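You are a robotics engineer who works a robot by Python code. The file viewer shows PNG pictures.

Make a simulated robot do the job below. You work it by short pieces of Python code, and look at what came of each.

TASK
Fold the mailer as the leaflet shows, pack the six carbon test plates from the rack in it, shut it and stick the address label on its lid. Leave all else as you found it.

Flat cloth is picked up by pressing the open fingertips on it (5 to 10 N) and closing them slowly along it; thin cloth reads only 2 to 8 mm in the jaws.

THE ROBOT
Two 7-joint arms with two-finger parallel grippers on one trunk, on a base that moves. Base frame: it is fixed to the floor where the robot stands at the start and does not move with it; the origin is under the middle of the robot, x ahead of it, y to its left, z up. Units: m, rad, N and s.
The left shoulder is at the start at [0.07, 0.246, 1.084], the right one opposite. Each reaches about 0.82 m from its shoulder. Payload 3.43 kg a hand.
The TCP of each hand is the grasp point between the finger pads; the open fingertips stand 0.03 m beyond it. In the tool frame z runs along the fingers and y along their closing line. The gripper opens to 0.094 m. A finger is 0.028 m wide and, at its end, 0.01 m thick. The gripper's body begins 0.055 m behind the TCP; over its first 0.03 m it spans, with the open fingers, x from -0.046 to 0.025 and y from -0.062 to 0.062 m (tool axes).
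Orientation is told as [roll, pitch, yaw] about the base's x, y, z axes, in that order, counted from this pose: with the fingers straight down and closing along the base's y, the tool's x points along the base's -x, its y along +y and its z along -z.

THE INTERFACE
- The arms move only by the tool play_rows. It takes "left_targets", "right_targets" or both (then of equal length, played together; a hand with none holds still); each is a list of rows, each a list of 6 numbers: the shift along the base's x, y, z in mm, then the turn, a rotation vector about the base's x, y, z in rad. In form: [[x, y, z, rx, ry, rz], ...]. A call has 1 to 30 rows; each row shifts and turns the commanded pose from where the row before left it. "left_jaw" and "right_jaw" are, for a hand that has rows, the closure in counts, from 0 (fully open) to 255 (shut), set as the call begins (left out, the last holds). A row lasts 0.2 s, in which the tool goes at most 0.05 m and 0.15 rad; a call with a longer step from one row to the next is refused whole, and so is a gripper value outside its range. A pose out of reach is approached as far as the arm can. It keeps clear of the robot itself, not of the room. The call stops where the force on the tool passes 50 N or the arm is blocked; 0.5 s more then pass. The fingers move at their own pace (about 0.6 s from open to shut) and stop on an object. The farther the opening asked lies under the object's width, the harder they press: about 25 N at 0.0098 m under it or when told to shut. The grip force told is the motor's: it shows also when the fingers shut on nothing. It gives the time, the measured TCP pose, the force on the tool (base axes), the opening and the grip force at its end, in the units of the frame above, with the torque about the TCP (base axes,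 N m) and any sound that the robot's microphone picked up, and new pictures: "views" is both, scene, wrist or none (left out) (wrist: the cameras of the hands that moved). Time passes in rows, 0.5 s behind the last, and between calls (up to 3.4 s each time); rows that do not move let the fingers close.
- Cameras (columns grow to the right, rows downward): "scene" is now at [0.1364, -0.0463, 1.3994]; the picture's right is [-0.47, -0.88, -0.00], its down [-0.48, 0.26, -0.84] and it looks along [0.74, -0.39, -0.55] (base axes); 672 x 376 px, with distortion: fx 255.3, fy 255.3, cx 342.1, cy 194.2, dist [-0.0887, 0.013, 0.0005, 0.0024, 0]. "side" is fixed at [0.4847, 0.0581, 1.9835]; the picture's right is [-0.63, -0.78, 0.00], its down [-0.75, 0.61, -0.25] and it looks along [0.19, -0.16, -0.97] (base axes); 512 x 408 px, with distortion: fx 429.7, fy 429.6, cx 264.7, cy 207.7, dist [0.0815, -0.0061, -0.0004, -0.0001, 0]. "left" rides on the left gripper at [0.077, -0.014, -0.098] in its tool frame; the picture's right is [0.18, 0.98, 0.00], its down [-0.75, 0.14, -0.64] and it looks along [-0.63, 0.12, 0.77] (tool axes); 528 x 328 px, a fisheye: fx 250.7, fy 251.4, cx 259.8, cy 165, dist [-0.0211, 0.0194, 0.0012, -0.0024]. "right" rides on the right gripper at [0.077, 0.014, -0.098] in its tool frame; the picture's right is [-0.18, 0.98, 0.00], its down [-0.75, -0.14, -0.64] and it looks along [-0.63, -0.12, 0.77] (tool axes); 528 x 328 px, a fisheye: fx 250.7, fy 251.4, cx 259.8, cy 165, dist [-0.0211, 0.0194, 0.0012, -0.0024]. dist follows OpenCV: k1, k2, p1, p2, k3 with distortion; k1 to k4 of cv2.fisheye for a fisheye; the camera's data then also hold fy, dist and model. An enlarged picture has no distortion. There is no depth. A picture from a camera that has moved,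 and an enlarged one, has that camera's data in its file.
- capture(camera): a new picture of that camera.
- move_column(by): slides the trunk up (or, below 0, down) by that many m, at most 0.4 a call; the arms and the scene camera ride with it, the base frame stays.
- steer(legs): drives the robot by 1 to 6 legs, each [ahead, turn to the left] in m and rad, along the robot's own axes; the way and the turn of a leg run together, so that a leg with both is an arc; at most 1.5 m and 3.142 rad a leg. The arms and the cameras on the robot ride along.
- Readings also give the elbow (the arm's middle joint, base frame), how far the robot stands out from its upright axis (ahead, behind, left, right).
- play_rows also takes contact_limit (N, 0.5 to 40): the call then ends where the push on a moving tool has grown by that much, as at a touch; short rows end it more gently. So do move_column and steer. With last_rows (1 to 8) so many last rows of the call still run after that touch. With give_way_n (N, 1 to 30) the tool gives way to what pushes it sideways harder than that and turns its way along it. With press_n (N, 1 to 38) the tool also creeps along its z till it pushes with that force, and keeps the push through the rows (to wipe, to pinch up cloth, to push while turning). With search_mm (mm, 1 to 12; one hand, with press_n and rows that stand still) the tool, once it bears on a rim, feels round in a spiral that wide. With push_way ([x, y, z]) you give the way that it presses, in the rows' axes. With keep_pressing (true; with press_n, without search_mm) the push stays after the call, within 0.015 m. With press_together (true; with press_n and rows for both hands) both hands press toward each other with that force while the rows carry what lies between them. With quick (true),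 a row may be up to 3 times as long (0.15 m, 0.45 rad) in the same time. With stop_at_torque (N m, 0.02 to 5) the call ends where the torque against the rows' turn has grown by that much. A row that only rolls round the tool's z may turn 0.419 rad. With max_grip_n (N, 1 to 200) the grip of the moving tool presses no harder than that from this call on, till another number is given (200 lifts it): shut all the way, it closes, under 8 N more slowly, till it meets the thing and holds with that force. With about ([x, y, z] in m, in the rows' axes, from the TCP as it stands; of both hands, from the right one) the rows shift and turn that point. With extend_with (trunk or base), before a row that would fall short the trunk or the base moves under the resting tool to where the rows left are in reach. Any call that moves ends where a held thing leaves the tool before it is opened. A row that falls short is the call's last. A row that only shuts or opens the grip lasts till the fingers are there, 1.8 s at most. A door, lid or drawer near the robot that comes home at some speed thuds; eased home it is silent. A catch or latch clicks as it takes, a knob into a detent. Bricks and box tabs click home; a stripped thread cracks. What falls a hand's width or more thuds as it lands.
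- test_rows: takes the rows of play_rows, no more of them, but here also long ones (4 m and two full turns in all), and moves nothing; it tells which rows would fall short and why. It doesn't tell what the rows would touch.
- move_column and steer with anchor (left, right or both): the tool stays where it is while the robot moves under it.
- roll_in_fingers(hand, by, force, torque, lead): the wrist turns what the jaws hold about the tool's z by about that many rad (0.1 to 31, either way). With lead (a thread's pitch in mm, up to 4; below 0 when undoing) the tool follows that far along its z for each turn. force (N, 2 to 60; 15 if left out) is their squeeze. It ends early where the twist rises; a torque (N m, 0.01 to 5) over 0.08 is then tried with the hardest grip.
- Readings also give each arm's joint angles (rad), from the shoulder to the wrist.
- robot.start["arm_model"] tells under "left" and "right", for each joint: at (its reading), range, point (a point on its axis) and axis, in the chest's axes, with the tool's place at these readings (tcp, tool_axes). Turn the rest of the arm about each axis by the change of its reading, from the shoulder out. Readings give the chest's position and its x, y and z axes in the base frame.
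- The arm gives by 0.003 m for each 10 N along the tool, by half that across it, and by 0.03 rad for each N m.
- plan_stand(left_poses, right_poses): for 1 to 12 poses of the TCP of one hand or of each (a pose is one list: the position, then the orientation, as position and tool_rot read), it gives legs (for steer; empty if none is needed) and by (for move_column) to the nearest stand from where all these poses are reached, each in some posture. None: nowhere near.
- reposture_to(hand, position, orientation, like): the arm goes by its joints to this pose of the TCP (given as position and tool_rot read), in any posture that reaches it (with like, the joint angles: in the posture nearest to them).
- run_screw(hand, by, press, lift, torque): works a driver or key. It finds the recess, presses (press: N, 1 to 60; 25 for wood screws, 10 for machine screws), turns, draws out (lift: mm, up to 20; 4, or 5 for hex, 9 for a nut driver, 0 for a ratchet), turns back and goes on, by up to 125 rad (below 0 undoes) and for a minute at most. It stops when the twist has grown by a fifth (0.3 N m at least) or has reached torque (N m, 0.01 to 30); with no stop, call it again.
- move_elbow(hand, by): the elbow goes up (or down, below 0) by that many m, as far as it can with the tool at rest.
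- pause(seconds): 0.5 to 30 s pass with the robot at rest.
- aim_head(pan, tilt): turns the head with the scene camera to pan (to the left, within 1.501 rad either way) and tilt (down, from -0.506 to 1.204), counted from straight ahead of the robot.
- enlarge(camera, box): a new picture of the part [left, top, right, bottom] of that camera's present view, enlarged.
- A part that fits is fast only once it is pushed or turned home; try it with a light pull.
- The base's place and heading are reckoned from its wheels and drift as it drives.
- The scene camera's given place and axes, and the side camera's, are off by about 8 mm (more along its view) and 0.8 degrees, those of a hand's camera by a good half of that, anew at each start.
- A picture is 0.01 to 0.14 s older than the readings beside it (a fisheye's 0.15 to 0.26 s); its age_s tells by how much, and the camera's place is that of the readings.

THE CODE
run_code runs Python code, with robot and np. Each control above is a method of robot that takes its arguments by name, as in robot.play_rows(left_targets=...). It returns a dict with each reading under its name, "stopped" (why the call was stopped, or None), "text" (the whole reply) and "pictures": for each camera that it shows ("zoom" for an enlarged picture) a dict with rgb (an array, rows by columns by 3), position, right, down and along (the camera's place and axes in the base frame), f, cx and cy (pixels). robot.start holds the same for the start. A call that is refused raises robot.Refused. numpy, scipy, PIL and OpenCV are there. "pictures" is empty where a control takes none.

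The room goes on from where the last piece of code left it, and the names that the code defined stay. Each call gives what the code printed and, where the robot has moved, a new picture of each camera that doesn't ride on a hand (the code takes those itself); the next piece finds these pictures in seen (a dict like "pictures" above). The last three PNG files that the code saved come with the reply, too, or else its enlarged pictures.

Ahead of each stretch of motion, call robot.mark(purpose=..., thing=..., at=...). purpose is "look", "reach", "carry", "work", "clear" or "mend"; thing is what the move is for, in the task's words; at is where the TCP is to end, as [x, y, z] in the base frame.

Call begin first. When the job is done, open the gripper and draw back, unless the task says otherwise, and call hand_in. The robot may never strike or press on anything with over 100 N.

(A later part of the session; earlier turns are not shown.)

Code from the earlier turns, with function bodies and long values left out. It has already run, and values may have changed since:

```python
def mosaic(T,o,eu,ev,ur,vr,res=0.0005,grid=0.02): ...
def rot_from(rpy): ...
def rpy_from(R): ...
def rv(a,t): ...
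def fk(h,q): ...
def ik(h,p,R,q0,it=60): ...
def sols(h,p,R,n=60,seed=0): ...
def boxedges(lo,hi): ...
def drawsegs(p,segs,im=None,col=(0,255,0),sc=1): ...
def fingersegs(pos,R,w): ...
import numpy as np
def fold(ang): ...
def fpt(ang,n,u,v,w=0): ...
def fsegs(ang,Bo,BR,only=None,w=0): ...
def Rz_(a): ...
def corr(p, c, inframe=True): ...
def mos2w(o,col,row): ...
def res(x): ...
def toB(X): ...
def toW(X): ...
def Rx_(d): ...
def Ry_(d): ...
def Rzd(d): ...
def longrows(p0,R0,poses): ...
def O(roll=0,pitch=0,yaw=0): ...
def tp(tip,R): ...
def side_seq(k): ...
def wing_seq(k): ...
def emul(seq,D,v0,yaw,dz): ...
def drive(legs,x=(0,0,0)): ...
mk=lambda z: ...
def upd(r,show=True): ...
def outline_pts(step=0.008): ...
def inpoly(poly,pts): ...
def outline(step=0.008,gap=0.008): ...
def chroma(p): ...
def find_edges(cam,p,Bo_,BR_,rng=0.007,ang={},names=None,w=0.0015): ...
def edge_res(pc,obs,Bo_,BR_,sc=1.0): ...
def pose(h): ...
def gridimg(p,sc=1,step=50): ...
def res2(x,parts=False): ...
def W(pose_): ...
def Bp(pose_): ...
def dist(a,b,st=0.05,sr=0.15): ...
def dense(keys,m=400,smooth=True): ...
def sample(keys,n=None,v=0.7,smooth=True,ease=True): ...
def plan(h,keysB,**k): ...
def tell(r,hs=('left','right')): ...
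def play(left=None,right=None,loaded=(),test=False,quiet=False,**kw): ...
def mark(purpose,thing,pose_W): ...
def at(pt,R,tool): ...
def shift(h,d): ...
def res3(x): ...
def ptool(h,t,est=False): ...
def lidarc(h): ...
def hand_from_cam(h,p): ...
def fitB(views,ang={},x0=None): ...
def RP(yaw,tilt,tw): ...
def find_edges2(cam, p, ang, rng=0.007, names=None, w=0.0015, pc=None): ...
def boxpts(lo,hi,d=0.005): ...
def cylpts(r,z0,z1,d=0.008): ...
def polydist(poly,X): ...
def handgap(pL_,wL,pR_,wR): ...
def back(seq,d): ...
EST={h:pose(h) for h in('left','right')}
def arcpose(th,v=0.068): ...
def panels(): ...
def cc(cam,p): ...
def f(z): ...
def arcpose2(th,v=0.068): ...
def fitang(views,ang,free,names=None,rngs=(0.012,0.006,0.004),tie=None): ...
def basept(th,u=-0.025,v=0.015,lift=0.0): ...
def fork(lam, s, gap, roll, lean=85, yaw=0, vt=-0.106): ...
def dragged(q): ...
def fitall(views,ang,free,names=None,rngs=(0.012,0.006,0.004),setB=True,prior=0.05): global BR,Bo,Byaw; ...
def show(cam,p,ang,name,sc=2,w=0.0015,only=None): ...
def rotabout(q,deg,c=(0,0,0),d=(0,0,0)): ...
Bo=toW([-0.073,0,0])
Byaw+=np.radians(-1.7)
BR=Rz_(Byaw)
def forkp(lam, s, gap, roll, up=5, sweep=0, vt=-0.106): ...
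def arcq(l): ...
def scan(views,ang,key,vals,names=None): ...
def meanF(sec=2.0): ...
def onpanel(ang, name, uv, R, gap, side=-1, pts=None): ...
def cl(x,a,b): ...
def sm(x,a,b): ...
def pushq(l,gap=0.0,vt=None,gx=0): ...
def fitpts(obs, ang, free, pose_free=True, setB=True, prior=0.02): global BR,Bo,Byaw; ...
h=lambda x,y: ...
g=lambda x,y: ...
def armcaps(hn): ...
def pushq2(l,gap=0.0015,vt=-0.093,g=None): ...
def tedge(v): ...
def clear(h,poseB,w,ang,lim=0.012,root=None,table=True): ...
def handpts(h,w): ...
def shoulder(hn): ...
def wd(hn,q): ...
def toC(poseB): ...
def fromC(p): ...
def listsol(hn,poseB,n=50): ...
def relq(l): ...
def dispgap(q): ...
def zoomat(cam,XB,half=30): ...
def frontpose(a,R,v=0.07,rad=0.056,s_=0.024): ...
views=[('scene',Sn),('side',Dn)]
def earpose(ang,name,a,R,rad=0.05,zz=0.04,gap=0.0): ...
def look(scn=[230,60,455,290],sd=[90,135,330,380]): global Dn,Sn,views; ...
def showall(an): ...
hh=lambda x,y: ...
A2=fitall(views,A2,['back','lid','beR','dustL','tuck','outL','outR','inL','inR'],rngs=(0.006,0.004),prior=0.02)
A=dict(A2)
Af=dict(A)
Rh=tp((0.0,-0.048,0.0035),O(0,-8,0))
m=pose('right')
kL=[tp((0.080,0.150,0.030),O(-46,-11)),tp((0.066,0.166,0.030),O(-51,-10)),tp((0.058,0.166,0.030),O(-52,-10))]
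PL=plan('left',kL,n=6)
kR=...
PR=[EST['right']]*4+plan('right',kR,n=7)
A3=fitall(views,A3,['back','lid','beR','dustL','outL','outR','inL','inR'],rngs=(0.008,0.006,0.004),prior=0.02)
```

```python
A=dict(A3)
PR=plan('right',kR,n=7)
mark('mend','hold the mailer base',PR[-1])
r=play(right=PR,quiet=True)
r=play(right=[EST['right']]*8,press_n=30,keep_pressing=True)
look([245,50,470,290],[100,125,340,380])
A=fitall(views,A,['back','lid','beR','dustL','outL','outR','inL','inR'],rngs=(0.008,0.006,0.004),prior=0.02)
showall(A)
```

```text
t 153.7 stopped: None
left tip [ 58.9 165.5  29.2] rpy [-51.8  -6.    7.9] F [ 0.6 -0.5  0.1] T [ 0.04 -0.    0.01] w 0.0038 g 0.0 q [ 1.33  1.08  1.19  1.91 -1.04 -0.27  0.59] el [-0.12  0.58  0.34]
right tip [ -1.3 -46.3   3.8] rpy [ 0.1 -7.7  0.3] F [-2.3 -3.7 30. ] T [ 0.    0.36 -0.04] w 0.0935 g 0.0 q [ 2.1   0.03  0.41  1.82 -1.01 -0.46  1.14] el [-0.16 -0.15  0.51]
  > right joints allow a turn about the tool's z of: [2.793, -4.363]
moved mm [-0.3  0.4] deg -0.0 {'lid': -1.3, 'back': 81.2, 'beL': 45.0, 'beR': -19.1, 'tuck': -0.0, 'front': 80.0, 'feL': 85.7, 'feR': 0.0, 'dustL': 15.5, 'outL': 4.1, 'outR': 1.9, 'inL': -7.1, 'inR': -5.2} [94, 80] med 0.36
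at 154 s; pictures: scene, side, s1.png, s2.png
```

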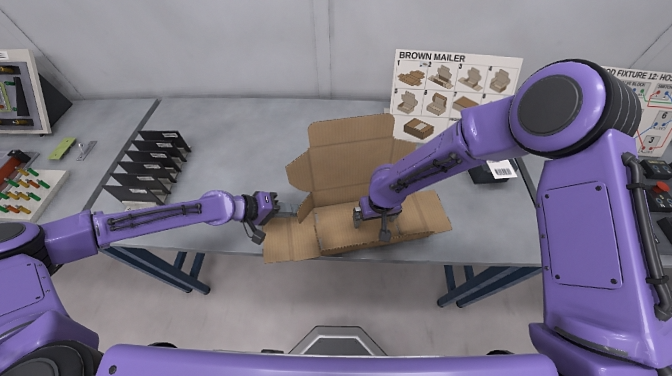

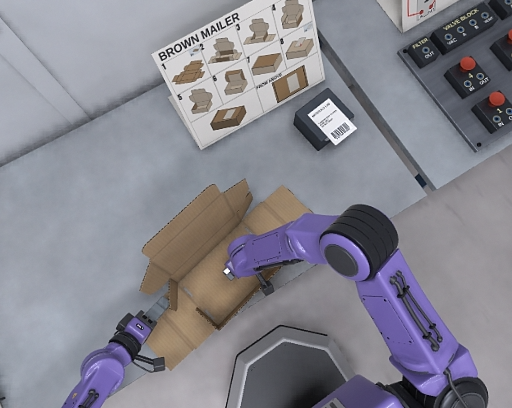

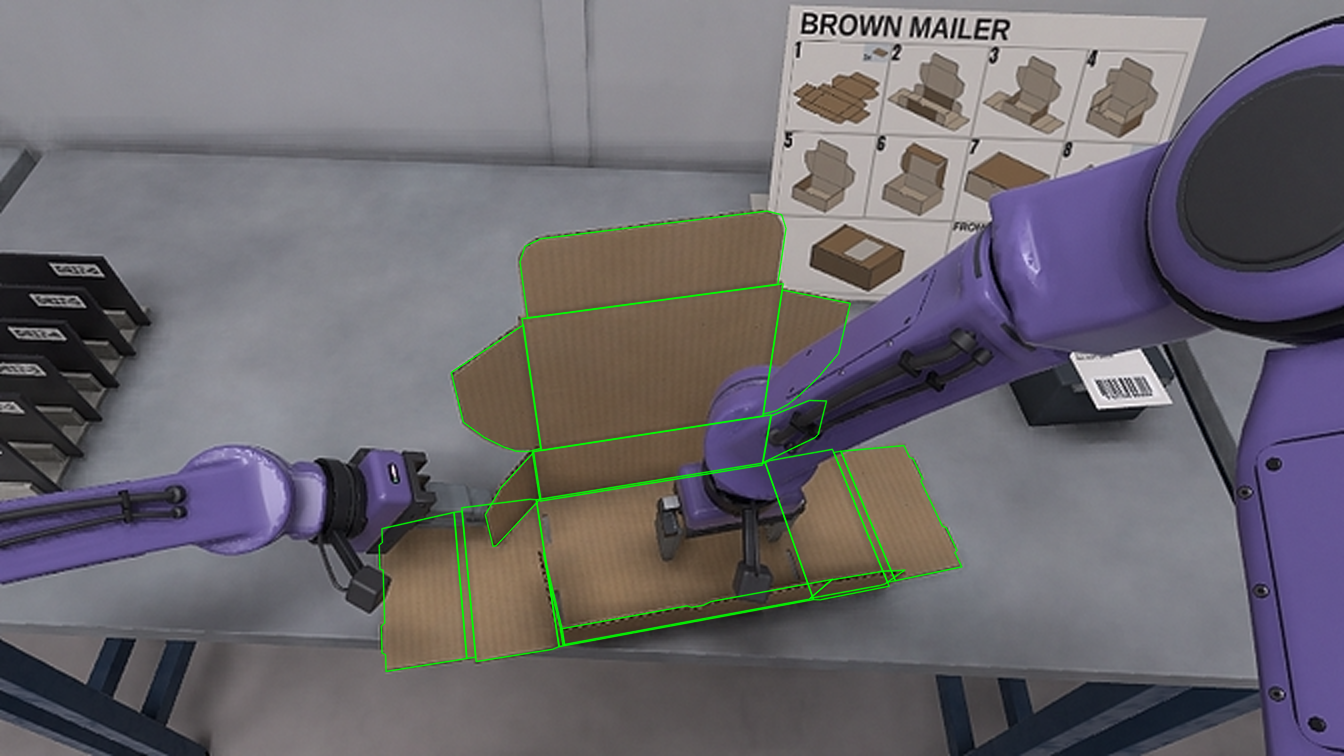

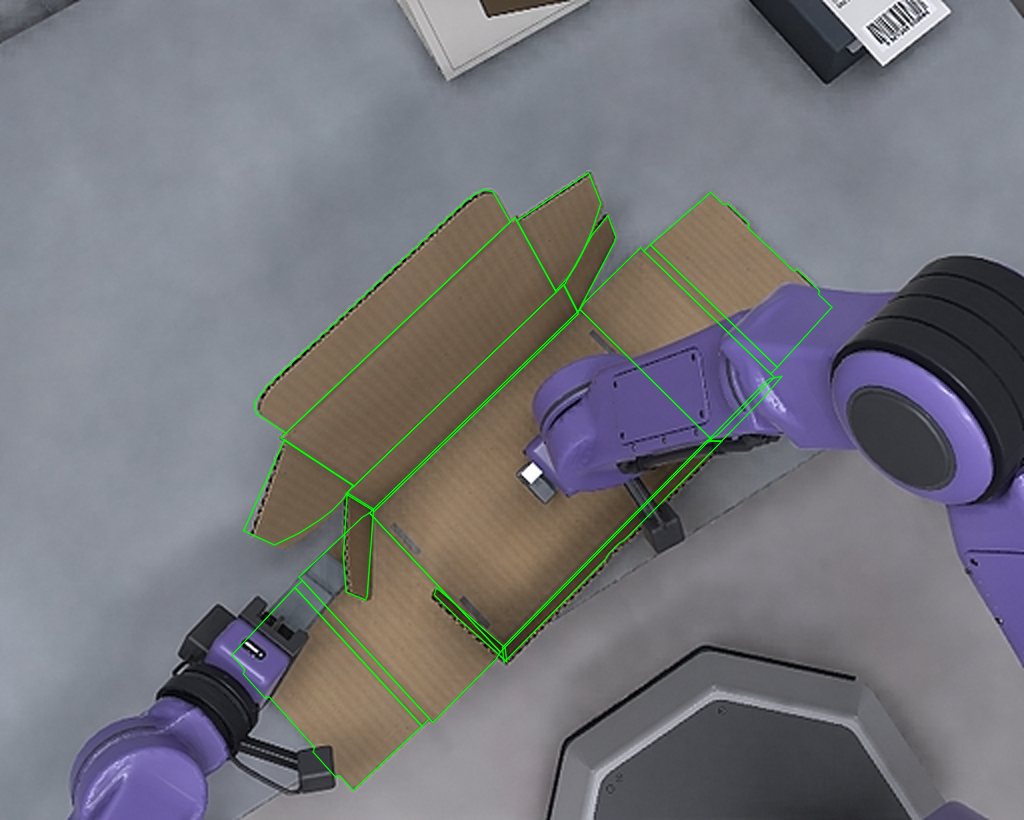

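```python
A.update(outL=0,outR=0,inL=0,inR=0)
kE2=[]
for a,bk,R in ((75,82,O(-51,-9)),(100,81,O(-48,-10)),(126,80,O(-46,-13)),(153,79,O(-44,-16))):
    an=dict(A); an['back']=bk
    k,an=earpose(an,'beL',a,R,zz=0.038,rad=0.053); kE2.append(k)
    print(a,((k[0]+0.03*k[1][:,2])*1000).round(0),clear('left',k,0.004,an,lim=0.016),handgap(k,0.004,Bp(pose('right')),0.094))
PE=plan('left',kE2,n=10)
mark('work','back left ear',PE[-1])
r=play(left=PE,loaded=('left',),contact_limit=4)
r=meanF(4.0)
look([245,50,470,290],[100,125,340,380]); showall(an)
```

```text
75 [ 43. 140.  36.] {'f+:beL': 8.9, 'f-:beL': 0.0} 117
100 [ 28. 115.  37.] {'f+:beL': 8.9, 'f-:beL': 0.0} 90
126 [27. 91. 35.] {'f+:feL': 15.9, 'f+:beL': 6.8, 'f-:beL': -0.0} 65
153 [44. 71. 34.] {'f+:beL': 2.9, 'f-:beL': -0.0} 50
t 159.2 stopped: None
left tip [44.7 71.5 33.8] rpy [-45.  -11.6  11.2] F [-0.8  1.1 -0.4] T [-0.02  0.02  0.03] w 0.0037 g 0.0 q [ 2.02  0.21  0.39  1.96 -0.78  0.47  0.78] el [-0.04  0.37  0.48]
right tip [ -0.9 -46.7   3.8] rpy [ 0.1 -7.8  0.3] F [-1.9 -2.6 29.3] T [-0.03  0.37  0.  ] w 0.0935 g 0.0 q [ 2.1   0.03  0.41  1.82 -1.01 -0.46  1.14] el [-0.16 -0.15  0.51]
  > left joints allow a turn about the tool's z of: [1.745, -5.411]
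t 163.3 {'left': array([-0.3214,  0.5303,  0.33  ]), 'right': array([-1.7615, -2.9678, 29.56  ])}
at 163 s; pictures: scene, side, s1.png, s2.png
```

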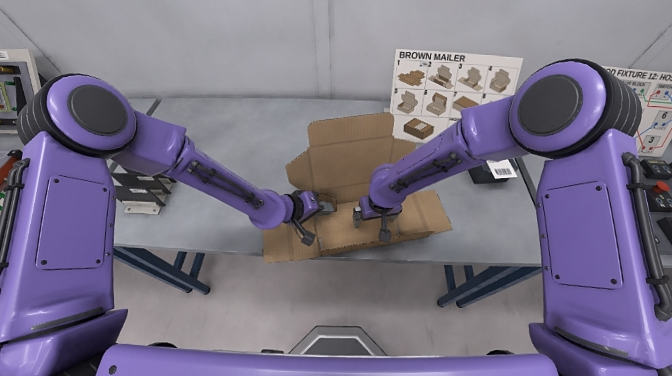

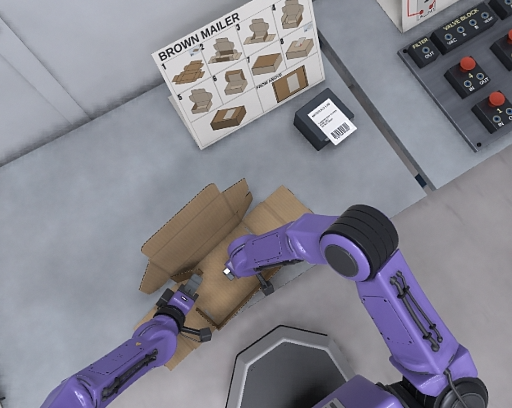

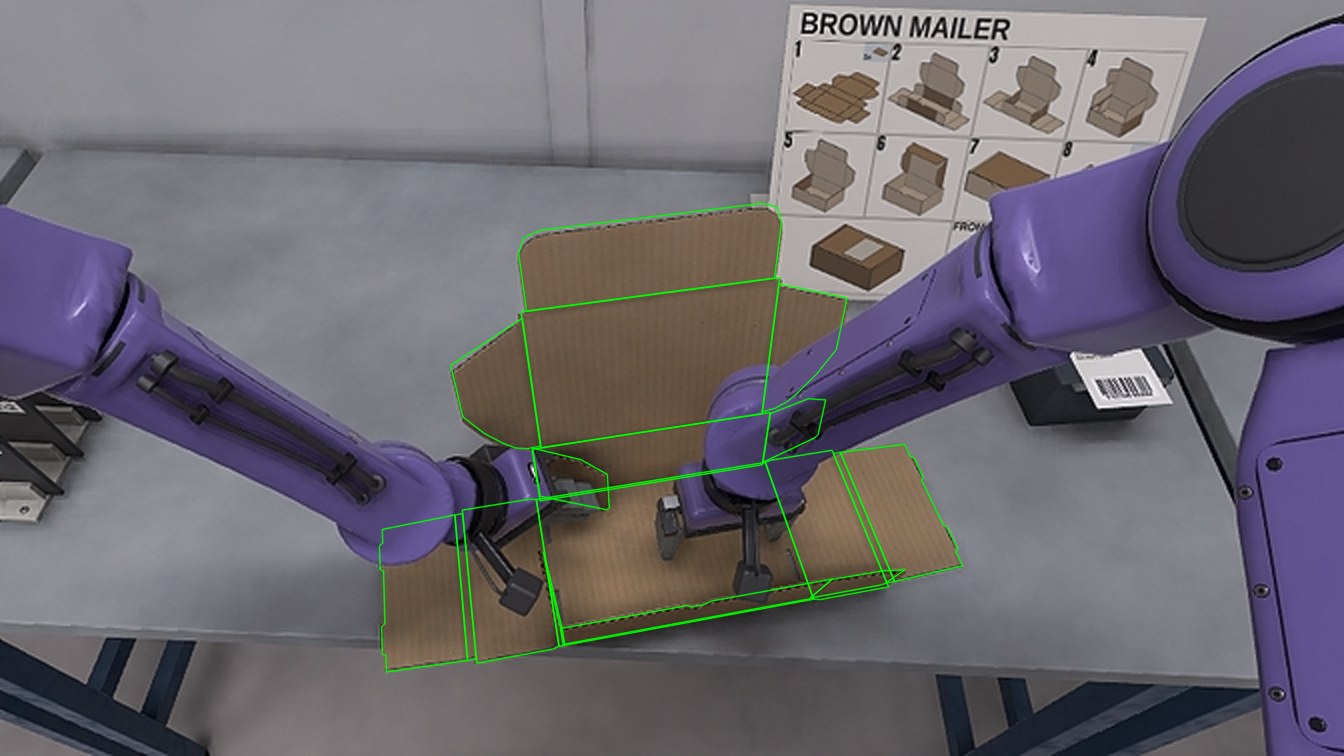

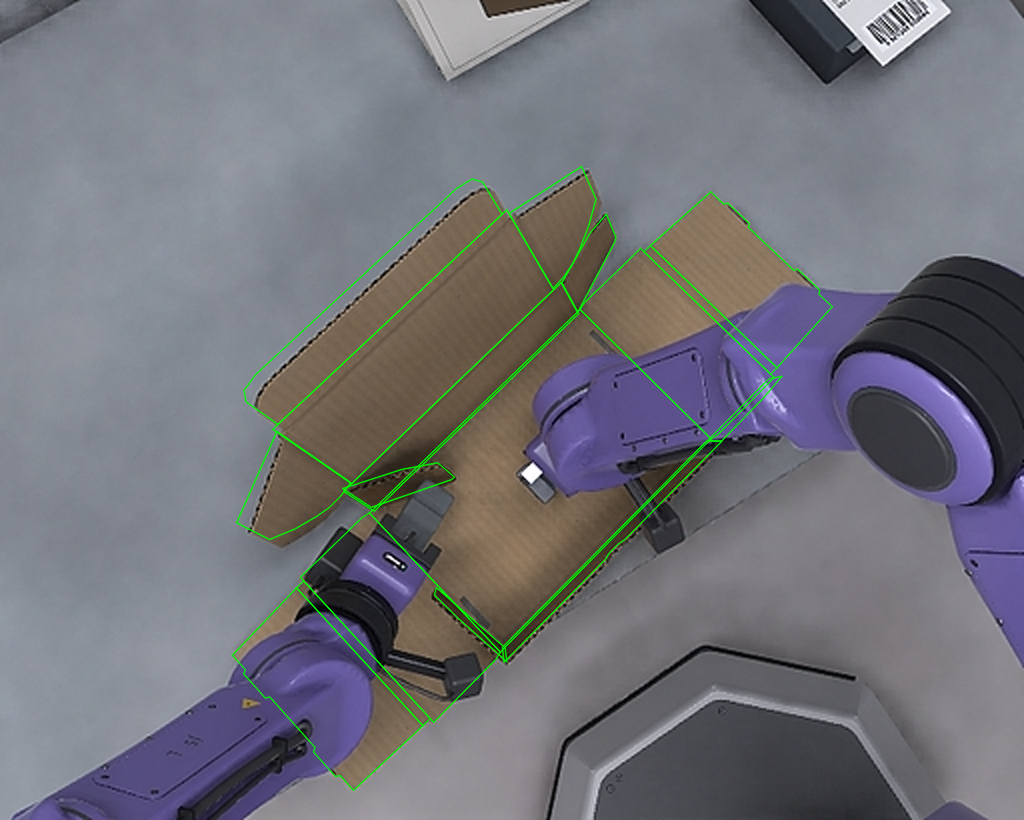

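```python
A.update(beL=87,back=81.5,lid=-1.5,beR=-19,dustL=16)
sl=(tedge(0.2)-tedge(-0.2))/0.4; th=np.arctan(sl); print('edge angle',np.degrees(th),'dist',-tedge(0)*np.cos(th))
d0=-tedge(0)*np.cos(th); dT=0.050
Rn=Rz_(-th); cN=Rn@np.array([-(d0-dT),0.012,0])   # target frame in present blank frame
def N2B(k): return (Rn@k[0]+cN,Rn@k[1])
def B2N(k): return (Rn.T@(k[0]-cN),Rn.T@k[1])
print('centre',cN,'shoulders new',Rn.T@(shoulder('left')-cN),Rn.T@(shoulder('right')-cN))
HEEL=(0.014,-0.052,0.03)
kR1=[at((-0.02,-0.098,0.0075),O(0,-8,-1),HEEL),at((-0.066,-0.098,0.005),O(0,-8,-5),HEEL)]
kR2=[at((-0.076,-0.098,0.005),O(0,-8,-7),HEEL),N2B(at((-0.0748,-0.098,0.005),O(0,-8,0),HEEL))]
print('tow',(kR2[1][0]+kR2[1][1]@np.array(HEEL))-(kR2[0][0]+kR2[0][1]@np.array(HEEL)))
for k in kR1+kR2[:1]: print(clear('right',k,0.094,A),wd('right',k))
print(wd('right',kR2[1]))
kL=[tp((0.030,0.092,0.042),O(-43,-14)),tp((0.022,0.120,0.062),O(-38,-12,-2)),tp((0.008,0.135,0.095),O(-28,-10,-6)),N2B(tp((0.0,0.125,0.115),O(-14,-8,0)))]
EST['left']=pose('left'); m=pose('right'); EST['right']=(m[0]+np.array([0,0,-0.011]),m[1])
PL=plan('left',kL,n=9)
for q in PL:
    k=Bp(q); print(((k[0]+0.03*k[1][:,2])*1000).round(0),clear('left',k,0.004,A,lim=0.02),wd('left',k),handgap(k,0.004,Bp(pose('right')),0.094))
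print('final L vs new box',clear('left',B2N(kL[-1]),0.094,A,lim=0.03),handgap(kL[-1],0.094,kR2[1],0.094))
PR1=plan('right',kR1,n=5); PR2=sample([PR1[-1]]+[W(k) for k in kR2],n=9,smooth=False)
play(left=PL,right=[EST['right']]*6+PR1+PR2,test=True)
```

```text
edge angle 13.974248142156052 dist 0.10178834841075067
centre [-0.0474  0.0242  0.    ] shoulders new [-0.3535  0.2751  0.3844] [-0.3355 -0.2166  0.3845]
tow [-0.0676  0.0451  0.    ]
{'f+:table': 9.2, 'f+:base': 6.2, 'f-:table': 9.0, 'f-:base': 6.0} 0.424
{'f+:table': 7.7, 'f+:base': 4.7, 'f-:table': 6.4, 'f-:base': 3.4, 'f-:front': 9.1, 'f-:feR': 11.1} 0.386
{'f+:table': 8.2, 'f+:base': 5.2, 'f+:front': 11.8, 'f-:table': 6.4, 'f-:base': 3.4, 'f-:front': -0.9, 'f-:feR': 4.9} 0.378
0.338
[36. 82. 37.] {'f+:beL': -1.4, 'f-:beL': 1.4} 0.389 57
[ 27. 102.  47.] {'f+:feL': 19.6, 'f+:beL': -1.5, 'f-:feL': 19.8, 'f-:beL': -1.4} 0.373 75
[ 21. 121.  64.] {'f+:feL': 19.9, 'f+:beL': 2.3, 'f-:feL': 19.8, 'f-:beL': -1.4} 0.357 95
[ 15. 129.  81.] {'f+:beL': 16.7, 'f-:beL': 15.7} 0.347 102
[  9. 135.  94.] {} 0.34 108
[  1. 138. 103.] {} 0.339 110
[ -7. 142. 110.] {} 0.34 109
[-13. 144. 114.] {} 0.341 104
[-17. 145. 115.] {} 0.342 102
final L vs new box {} 65
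20 rows: every row is in reach
at 163 s; pictures: scene, side
```

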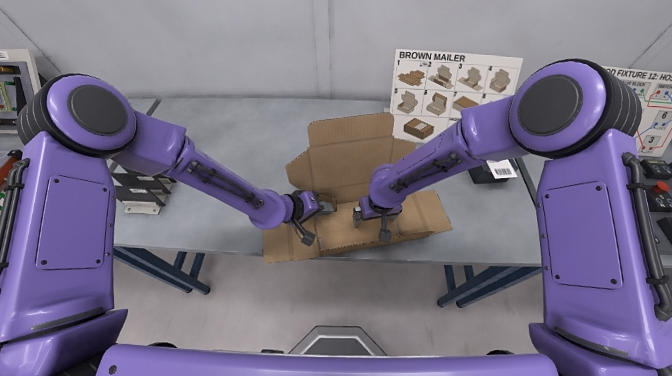

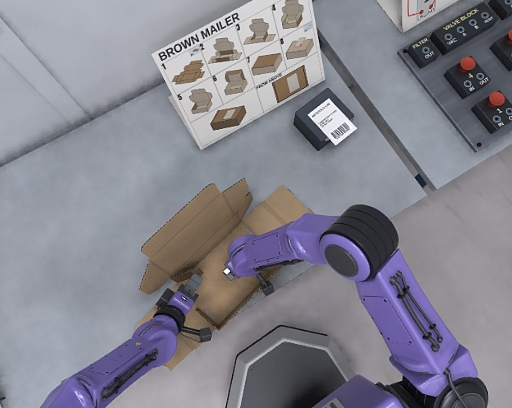

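```python
cN=Rn@np.array([-(d0-dT),0.002,0])
kR2=[at((-0.076,-0.098,0.005),O(0,-8,-7),HEEL),N2B(at((-0.0748,-0.098,0.005),O(0,-8,0),HEEL))]
kL[-1]=N2B(tp((0.0,0.125,0.115),O(-14,-8,0)))
PL=plan('left',kL,n=8)
mark('clear','back left ear',PL[-1])
r=play(left=PL,quiet=True)
PR1=plan('right',kR1,n=4,ease=False); PR2=sample([PR1[-1]]+[W(k) for k in kR2],n=10,smooth=False)
mark('mend','mailer (square it at the table edge)',PR2[-1])
r=play(right=PR1+PR2)
look([215,50,460,300],[100,135,340,390])
keepB=(Bo.copy(),Byaw)
Bo=Bo+BR@cN; Byaw=Byaw-th; BR=Rz_(Byaw)
showall(A)
```

```text
right err mm [ 2.   0.1 -2. ] [ 0.22 -0.31  0.22]
t 169.0 stopped: None
left tip [-16.4 135.4 112.4] rpy [-14.   -7.7 -12.3] F [-0.3  0.3 -0.9] T [ 0.03  0.01 -0.01] w 0.0038 g 0.0 q [ 2.5   0.15  0.45  2.17 -0.61 -0.32  0.96] el [-0.13  0.36  0.6 ]
right tip [-117.8  -15.3    5. ] rpy [  0.3  -8.3 -13.8] F [ 0.6  0.5 -0.3] T [ 0.04 -0.03 -0.04] w 0.0935 g 0.1 q [ 2.21 -0.05  0.48  2.22 -1.7  -0.48  2.29] el [-0.18 -0.13  0.54]
  > right joints allow a turn about the tool's z of: [0.698, -1.571]
at 169 s; pictures: scene, side, s1.png, s2.png
```

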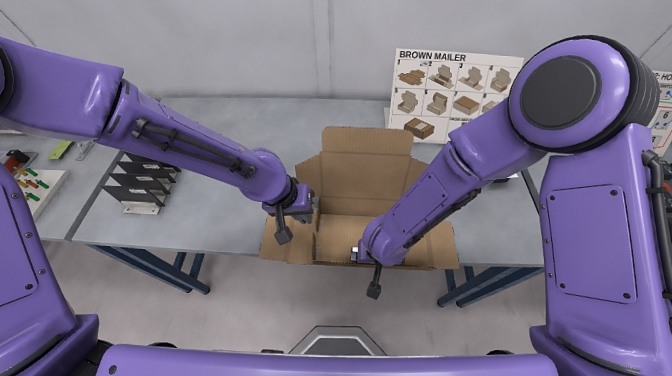

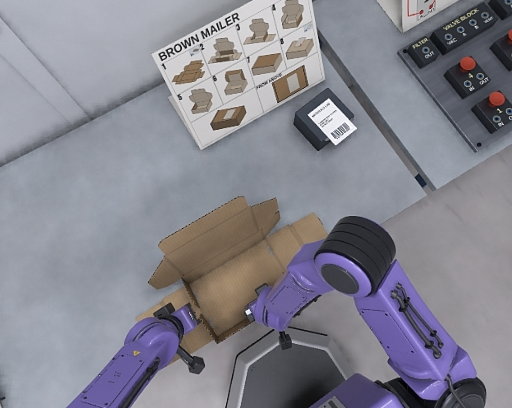

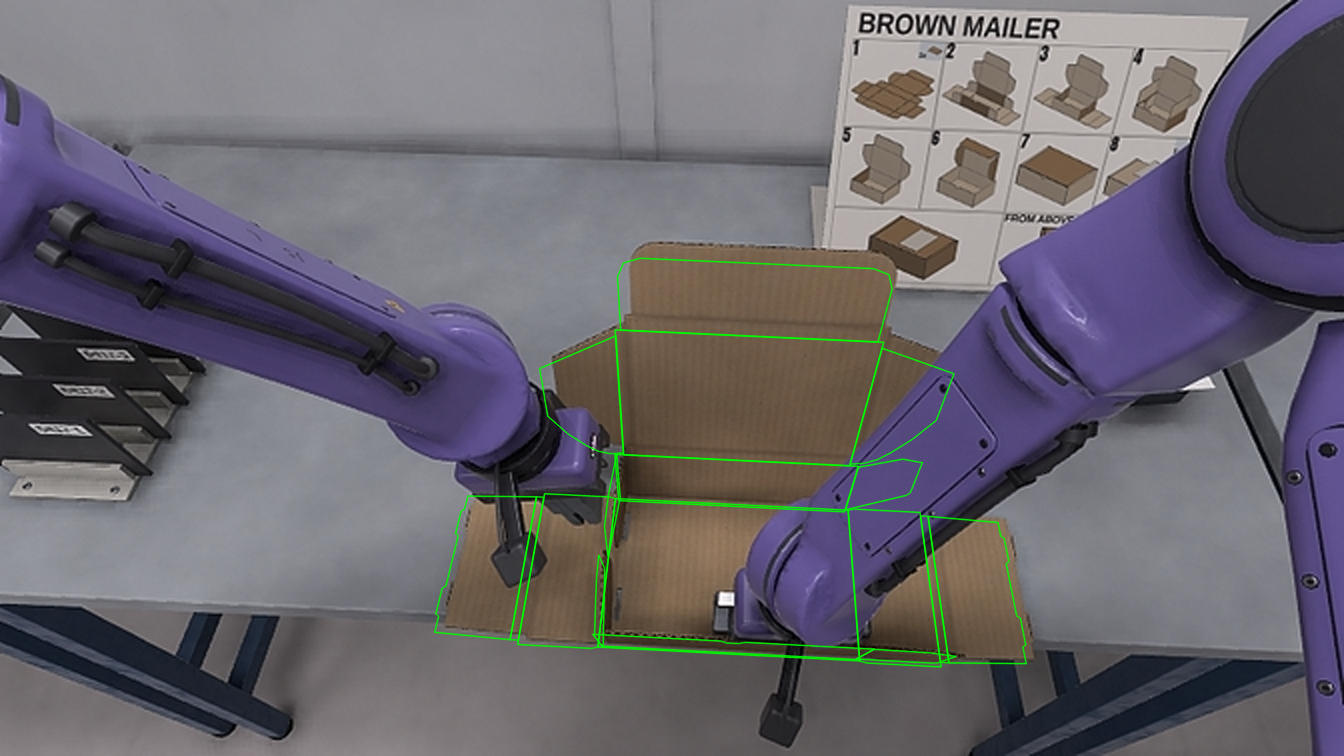

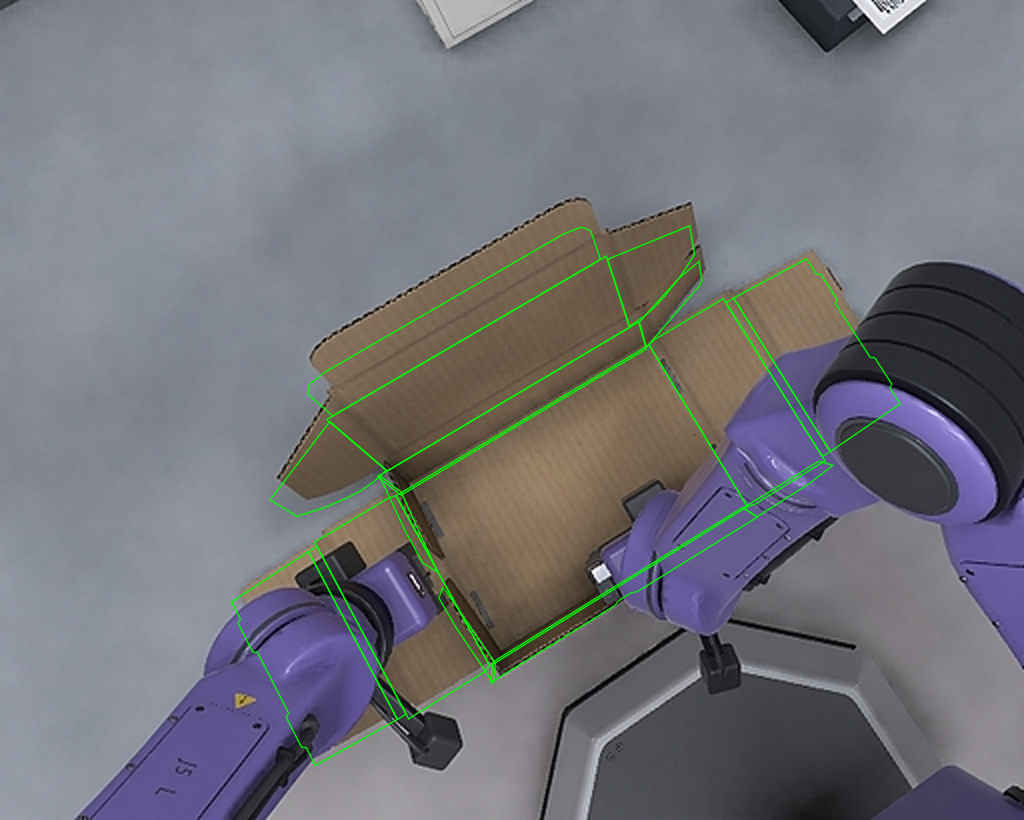

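```python
Bo=Bo+BR@np.array([0.003,-0.006,0])
A3=dict(A); A3['back']=78
A3=fitall(views,A3,[],names=['inL','inR','outL','outR'],rngs=(0.008,0.005,0.004))
A3=scan(views,A3,'back',list(np.arange(72,85,1.0)),['tuck','dustR','dustL'])
A3=fitall(views,A3,['back','lid','beR','dustL','tuck'],rngs=(0.008,0.006,0.004),prior=0.02)
showall(A3)
print([round(float(tedge(v)),4) for v in (-0.27,-0.22,0,0.22,0.27)],shoulder('left'),shoulder('right'))
k=Bp(pose('right')); print(clear('right',k,0.094,A3),k[0]+k[1]@np.array(HEEL))
```

```text
moved mm [ 1.3 -1.9] deg -0.1 {'lid': -1.5, 'back': 78.0, 'beL': 87.0, 'beR': -19.0, 'tuck': -0.0, 'front': 80.0, 'feL': 85.7, 'feR': 0.0, 'dustL': 16.0, 'outL': 0.0, 'outR': 0.0, 'inL': 0.0, 'inR': 0.0} [31, 25] med 0.13
back 78.0 [1, 3, 5, 14, 26, 45, 72, 63, 25, 18, 8, 7, 6]
moved mm [ 0.1 -0.3] deg -0.01 {'lid': -3.4, 'back': 79.4, 'beL': 87.0, 'beR': -21.0, 'tuck': 1.5, 'front': 80.0, 'feL': 85.7, 'feR': 0.0, 'dustL': 16.6, 'outL': 0.0, 'outR': 0.0, 'inL': 0.0, 'inR': 0.0} [82, 85] med 0.36
[-0.0539, -0.054, -0.0544, -0.0548, -0.0549] [-0.3549  0.2925  0.3837] [-0.3359 -0.1991  0.3837]
{'f+:table': 8.0, 'f+:base': 1.9, 'f+:front': -1.5, 'f-:table': 7.4, 'f-:base': 1.2, 'f-:front': -1.5} [-0.0767 -0.0893  0.0027]
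at 169 s; pictures: s1.png, s2.png
```

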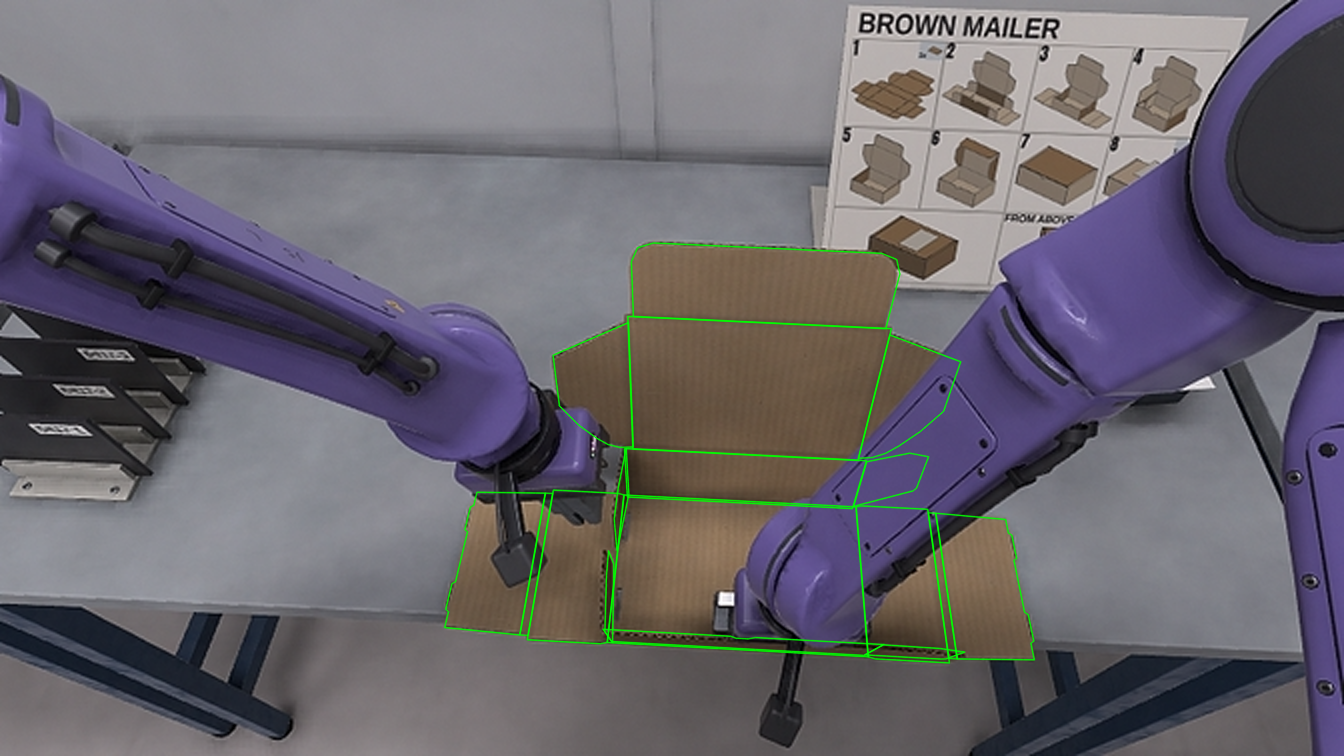

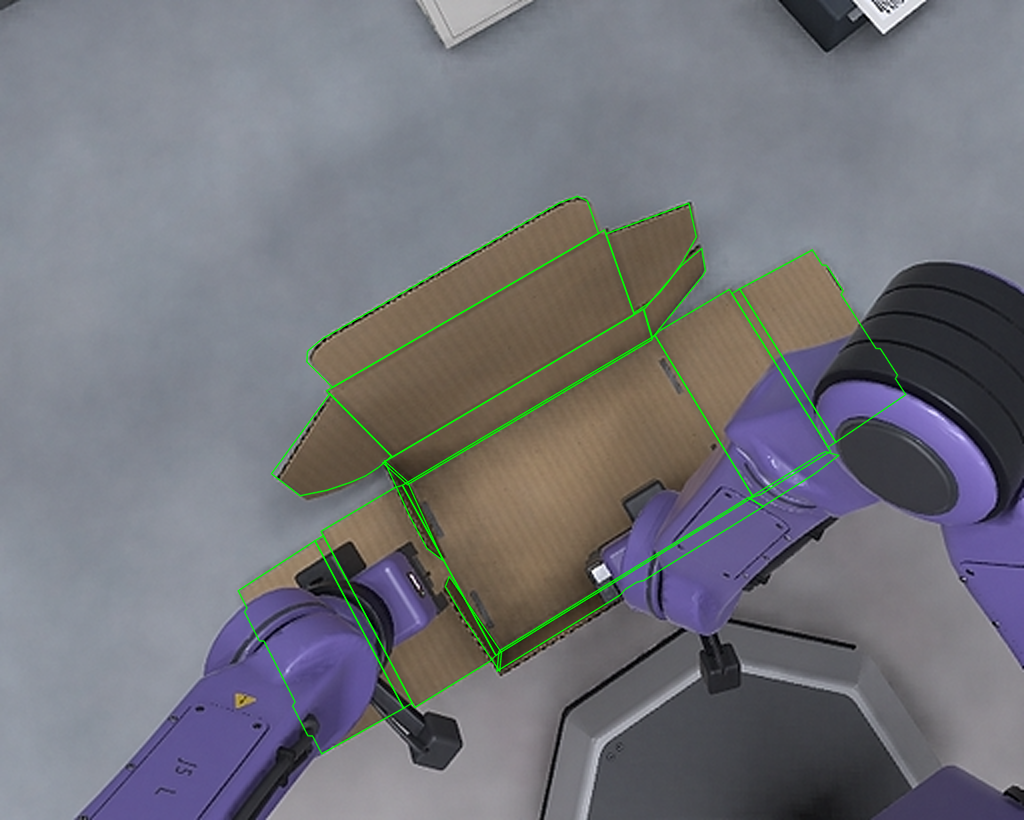

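```python
A=dict(A3); A.update(front=78,beL=85,feL=84)
EST['left']=pose('left'); EST['right']=pose('right')
Lh=tp((0.002,0.048,0.0045),O(0,-8,0))
kL=[tp((0.0,0.085,0.115),O(-7,-8,0)),tp((0.002,0.05,0.085),O(0,-8,0)),tp((0.002,0.048,0.04),O(0,-8,0)),Lh]
kR=[tp((-0.060,-0.045,0.05),O(3,-6,0)),tp((-0.066,-0.075,0.092),O(10,-2,0)),tp((-0.105,-0.125,0.092),O(19,2,0)),tp((-0.126,-0.158,0.062),O(24,2,0)),tp((-0.124,-0.166,0.032),O(25,0,0))]
PR=plan('right',kR,n=12); PL=[EST['left']]*3+plan('left',kL,n=9)
for ql,qr in zip(PL,PR):
    kl,kr=Bp(ql),Bp(qr)
    print(((kr[0]+0.03*kr[1][:,2])*1000).round(0),clear('right',kr,0.004,A),wd('right',kr),'|',clear('left',kl,0.085,A),handgap(kl,0.085,kr,0.03))
kE=[]
for a,fr in ((0,80),(30,81),(60,81),(90,79),(120,77),(153,76)):
    an=dict(A); an['front']=fr
    k,an=earpose(an,'feR',a,O(25+12*a/150,0),zz=0.038,rad=0.052); kE.append(k)
    print(a,((k[0]+0.03*k[1][:,2])*1000).round(0),clear('right',k,0.004,an),wd('right',k),handgap(Lh,0.085,k,0.004))
PE=sample([PR[-1]]+[W(k) for k in kE],n=12)
play(left=PL,right=PR+PE,test=True)
```

```text
[-62. -38.  16.] {'f+:front': 1.9, 'f-:front': 1.9} 0.327 | {} 75
[-60. -41.  35.] {'f+:front': 7.3, 'f-:front': 7.2} 0.319 | {} 77
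[-60. -48.  58.] {} 0.308 | {} 88
[-62. -59.  79.] {} 0.296 | {} 94
[-66. -75.  92.] {} 0.286 | {} 99
[-78. -94.  92.] {} 0.273 | {} 99
[ -94. -112.   92.] {} 0.26 | {} 99
[-108. -130.   91.] {} 0.25 | {} 109
[-120. -146.   80.] {} 0.246 | {} 132
[-126. -158.   61.] {} 0.254 | {} 149
[-125. -164.   43.] {} 0.262 | {} 156
[-124. -166.   32.] {} 0.268 | {'f+:table': 4.1, 'f+:base': 1.1, 'f-:table': 4.1, 'f-:base': 1.1} 158
0 [-100. -164.   24.] {'f+:feR': -1.4, 'f-:feR': -1.5} 0.291 148
30 [ -73. -168.   31.] {'f+:feR': -0.4, 'f-:feR': 7.1} 0.315 153
60 [ -52. -153.   36.] {'f+:feR': -0.0, 'f-:feR': 11.1} 0.33 134
90 [ -33. -126.   40.] {'f+:feR': 0.0, 'f-:feR': 11.8} 0.345 106
120 [ -27. -100.   40.] {'f+:feR': 0.0, 'f-:feR': 9.1} 0.35 80
153 [-46. -75.  37.] {'f+:feR': -0.0, 'f-:feR': 3.2} 0.337 58
24 rows: right hand would fall short: row 9 (row 9: joint 4 at its end (1 is at the shoulder); short by 0.025 m and 0.035 rad; another posture of the arm reaches the last pose; with extend_with the robot looks for a place from which the rows are in reach)
at 169 s; pictures: scene, side
```

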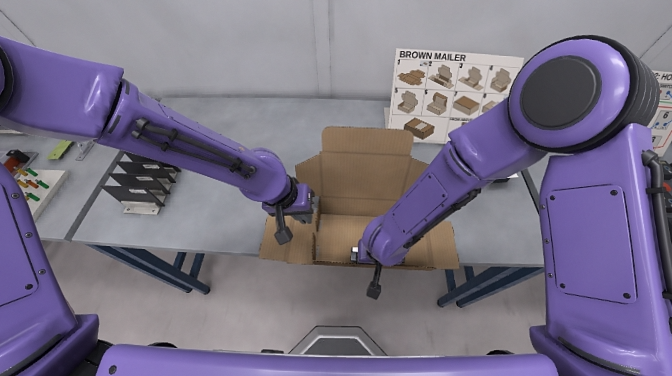

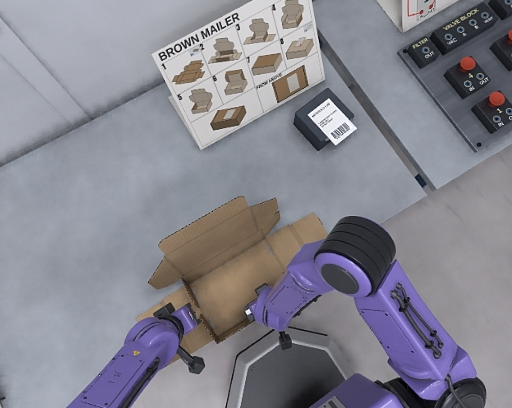

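```python
kR=[tp((-0.052,-0.075,0.024),O(6,-6,0)),tp((-0.048,-0.16,0.034),O(20,-1,0)),tp((-0.062,-0.206,0.035),O(29,3,0)),tp((-0.098,-0.213,0.034),O(33,5,0)),tp((-0.117,-0.194,0.031),O(32,5,0)),tp((-0.116,-0.168,0.028),O(30,4,0))]
PR=plan('right',kR,n=13); PL=[EST['left']]*2+plan('left',kL,n=10)+[W(Lh)]
for ql,qr in zip(PL,PR):
    kl,kr=Bp(ql),Bp(qr)
    print(((kr[0]+0.03*kr[1][:,2])*1000).round(0),clear('right',kr,0.004,A),wd('right',kr),'|',clear('left',kl,0.085,A),handgap(kl,0.085,kr,0.03))
kE=[]
for a,fr in ((0,80),(30,81),(60,81),(90,79),(120,77),(155,76)):
    an=dict(A); an['front']=fr
    k,an=earpose(an,'feR',a,O(30+7*a/150,3-3*a/150),zz=0.038,rad=0.052); kE.append(k)
PE=sample([PR[-1]]+[W(k) for k in kE],n=12)
play(left=PL,right=PR+PE,test=True)
```

```text
[-60. -46.  11.] {'f+:base': 7.3, 'f+:front': 2.9, 'f-:base': 6.9, 'f-:front': 2.9} 0.326 | {} 83
[-55. -62.  20.] {'f+:front': 10.0, 'f-:front': 9.8} 0.318 | {} 100
[-51. -84.  26.] {} 0.311 | {} 118
[ -49. -107.   29.] {} 0.308 | {} 130
[ -48. -130.   32.] {} 0.31 | {} 137
[ -48. -154.   34.] {} 0.317 | {} 145
[ -49. -177.   34.] {} 0.329 | {} 159
[ -55. -199.   35.] {} 0.34 | {} 177
[ -72. -209.   35.] {'f+:feR': 10.8} 0.342 | {} 184
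[ -97. -213.   34.] {} 0.334 | {} 194
[-116. -198.   31.] {} 0.314 | {'f+:base': 10.8, 'f-:base': 10.8} 186
[-118. -179.   29.] {'f+:feR': 11.4} 0.302 | {'f+:table': 4.1, 'f+:base': 1.1, 'f-:table': 4.1, 'f-:base': 1.1} 168
[-116. -168.   28.] {'f+:feR': 8.5, 'f-:feR': 10.3} 0.298 | {'f+:table': 4.1, 'f+:base': 1.1, 'f-:table': 4.1, 'f-:base': 1.1} 158
25 rows: every row is in reach
at 169 s; pictures: scene, side
```

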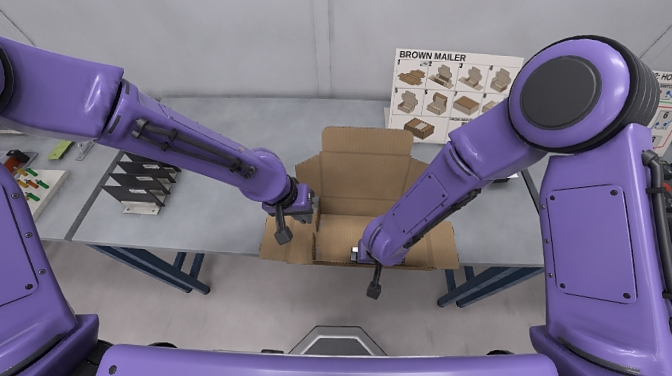

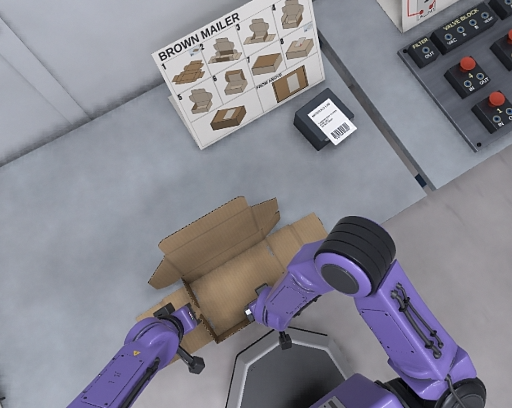

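```python
mark('reach','front right ear',PR[-1])
r=play(left=PL,right=PR,left_jaw=24,right_jaw=244)
mark('work','hold the mailer base',PL[-1])
r=play(left=[EST['left']]*8,press_n=30,keep_pressing=True)
look([235,60,480,300],[110,135,350,390])
A=fitall(views,A,['back','lid','beR','dustL'],rngs=(0.008,0.006,0.004),prior=0.02)
showall(A)
```

```text
left err mm [-2.5 -0.2  1.4] [0.17 0.04 0.31]
right err mm [ 0.9 -0.7  1.4] [ 0.07  0.21 -0.34]
t 173.8 stopped: None
left tip [-0.5 47.9  5.9] rpy [ 0.2 -8.   0.3] F [ 0.4 -0.3 -0.6] T [ 0.03 -0.02  0.01] w 0.0845 g 0.1 q [ 2.   -0.1   0.71  1.8  -1.19 -0.76  1.84] el [-0.08  0.25  0.48]
right tip [-115.1 -168.7   29.4] rpy [30.1  3.7  1.7] F [-0.7 -0.4 -0.3] T [ 0.01  0.01 -0.02] w 0.0036 g 0.0 q [ 2.35  0.33 -0.23  2.35 -2.17  0.53  1.53] el [-0.12 -0.29  0.55]
  > left joints allow a turn about the tool's z of: [4.887, -1.396]
  > right joints allow a turn about the tool's z of: [1.745, -5.061]
t 175.6 stopped: None
left tip [ 0.1 47.4  2.5] rpy [ 0.1 -7.7  0.3] F [-2.   3.8 29.2] T [0.02 0.36 0.07] w 0.0845 g 0.1 q [ 1.98 -0.1   0.7   1.78 -1.18 -0.76  1.82] el [-0.08  0.26  0.48]
right tip [-117.4 -169.1   30.7] rpy [30.   3.5  1.8] F [-0.5 -0.4  0.2] T [ 0.    0.   -0.01] w 0.0036 g 0.1 q [ 2.35  0.33 -0.23  2.35 -2.17  0.52  1.53] el [-0.12 -0.29  0.56]
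  > left joints allow a turn about the tool's z of: [4.887, -1.396]
moved mm [-0.2 -0.2] deg 0.11 {'lid': -4.9, 'back': 81.9, 'beL': 85.0, 'beR': -21.6, 'tuck': 1.5, 'front': 78.0, 'feL': 84.0, 'feR': 0.0, 'dustL': 16.0, 'outL': 0.0, 'outR': 0.0, 'inL': 0.0, 'inR': 0.0} [94, 74] med 0.27
at 176 s; pictures: scene, side, s1.png, s2.png
```

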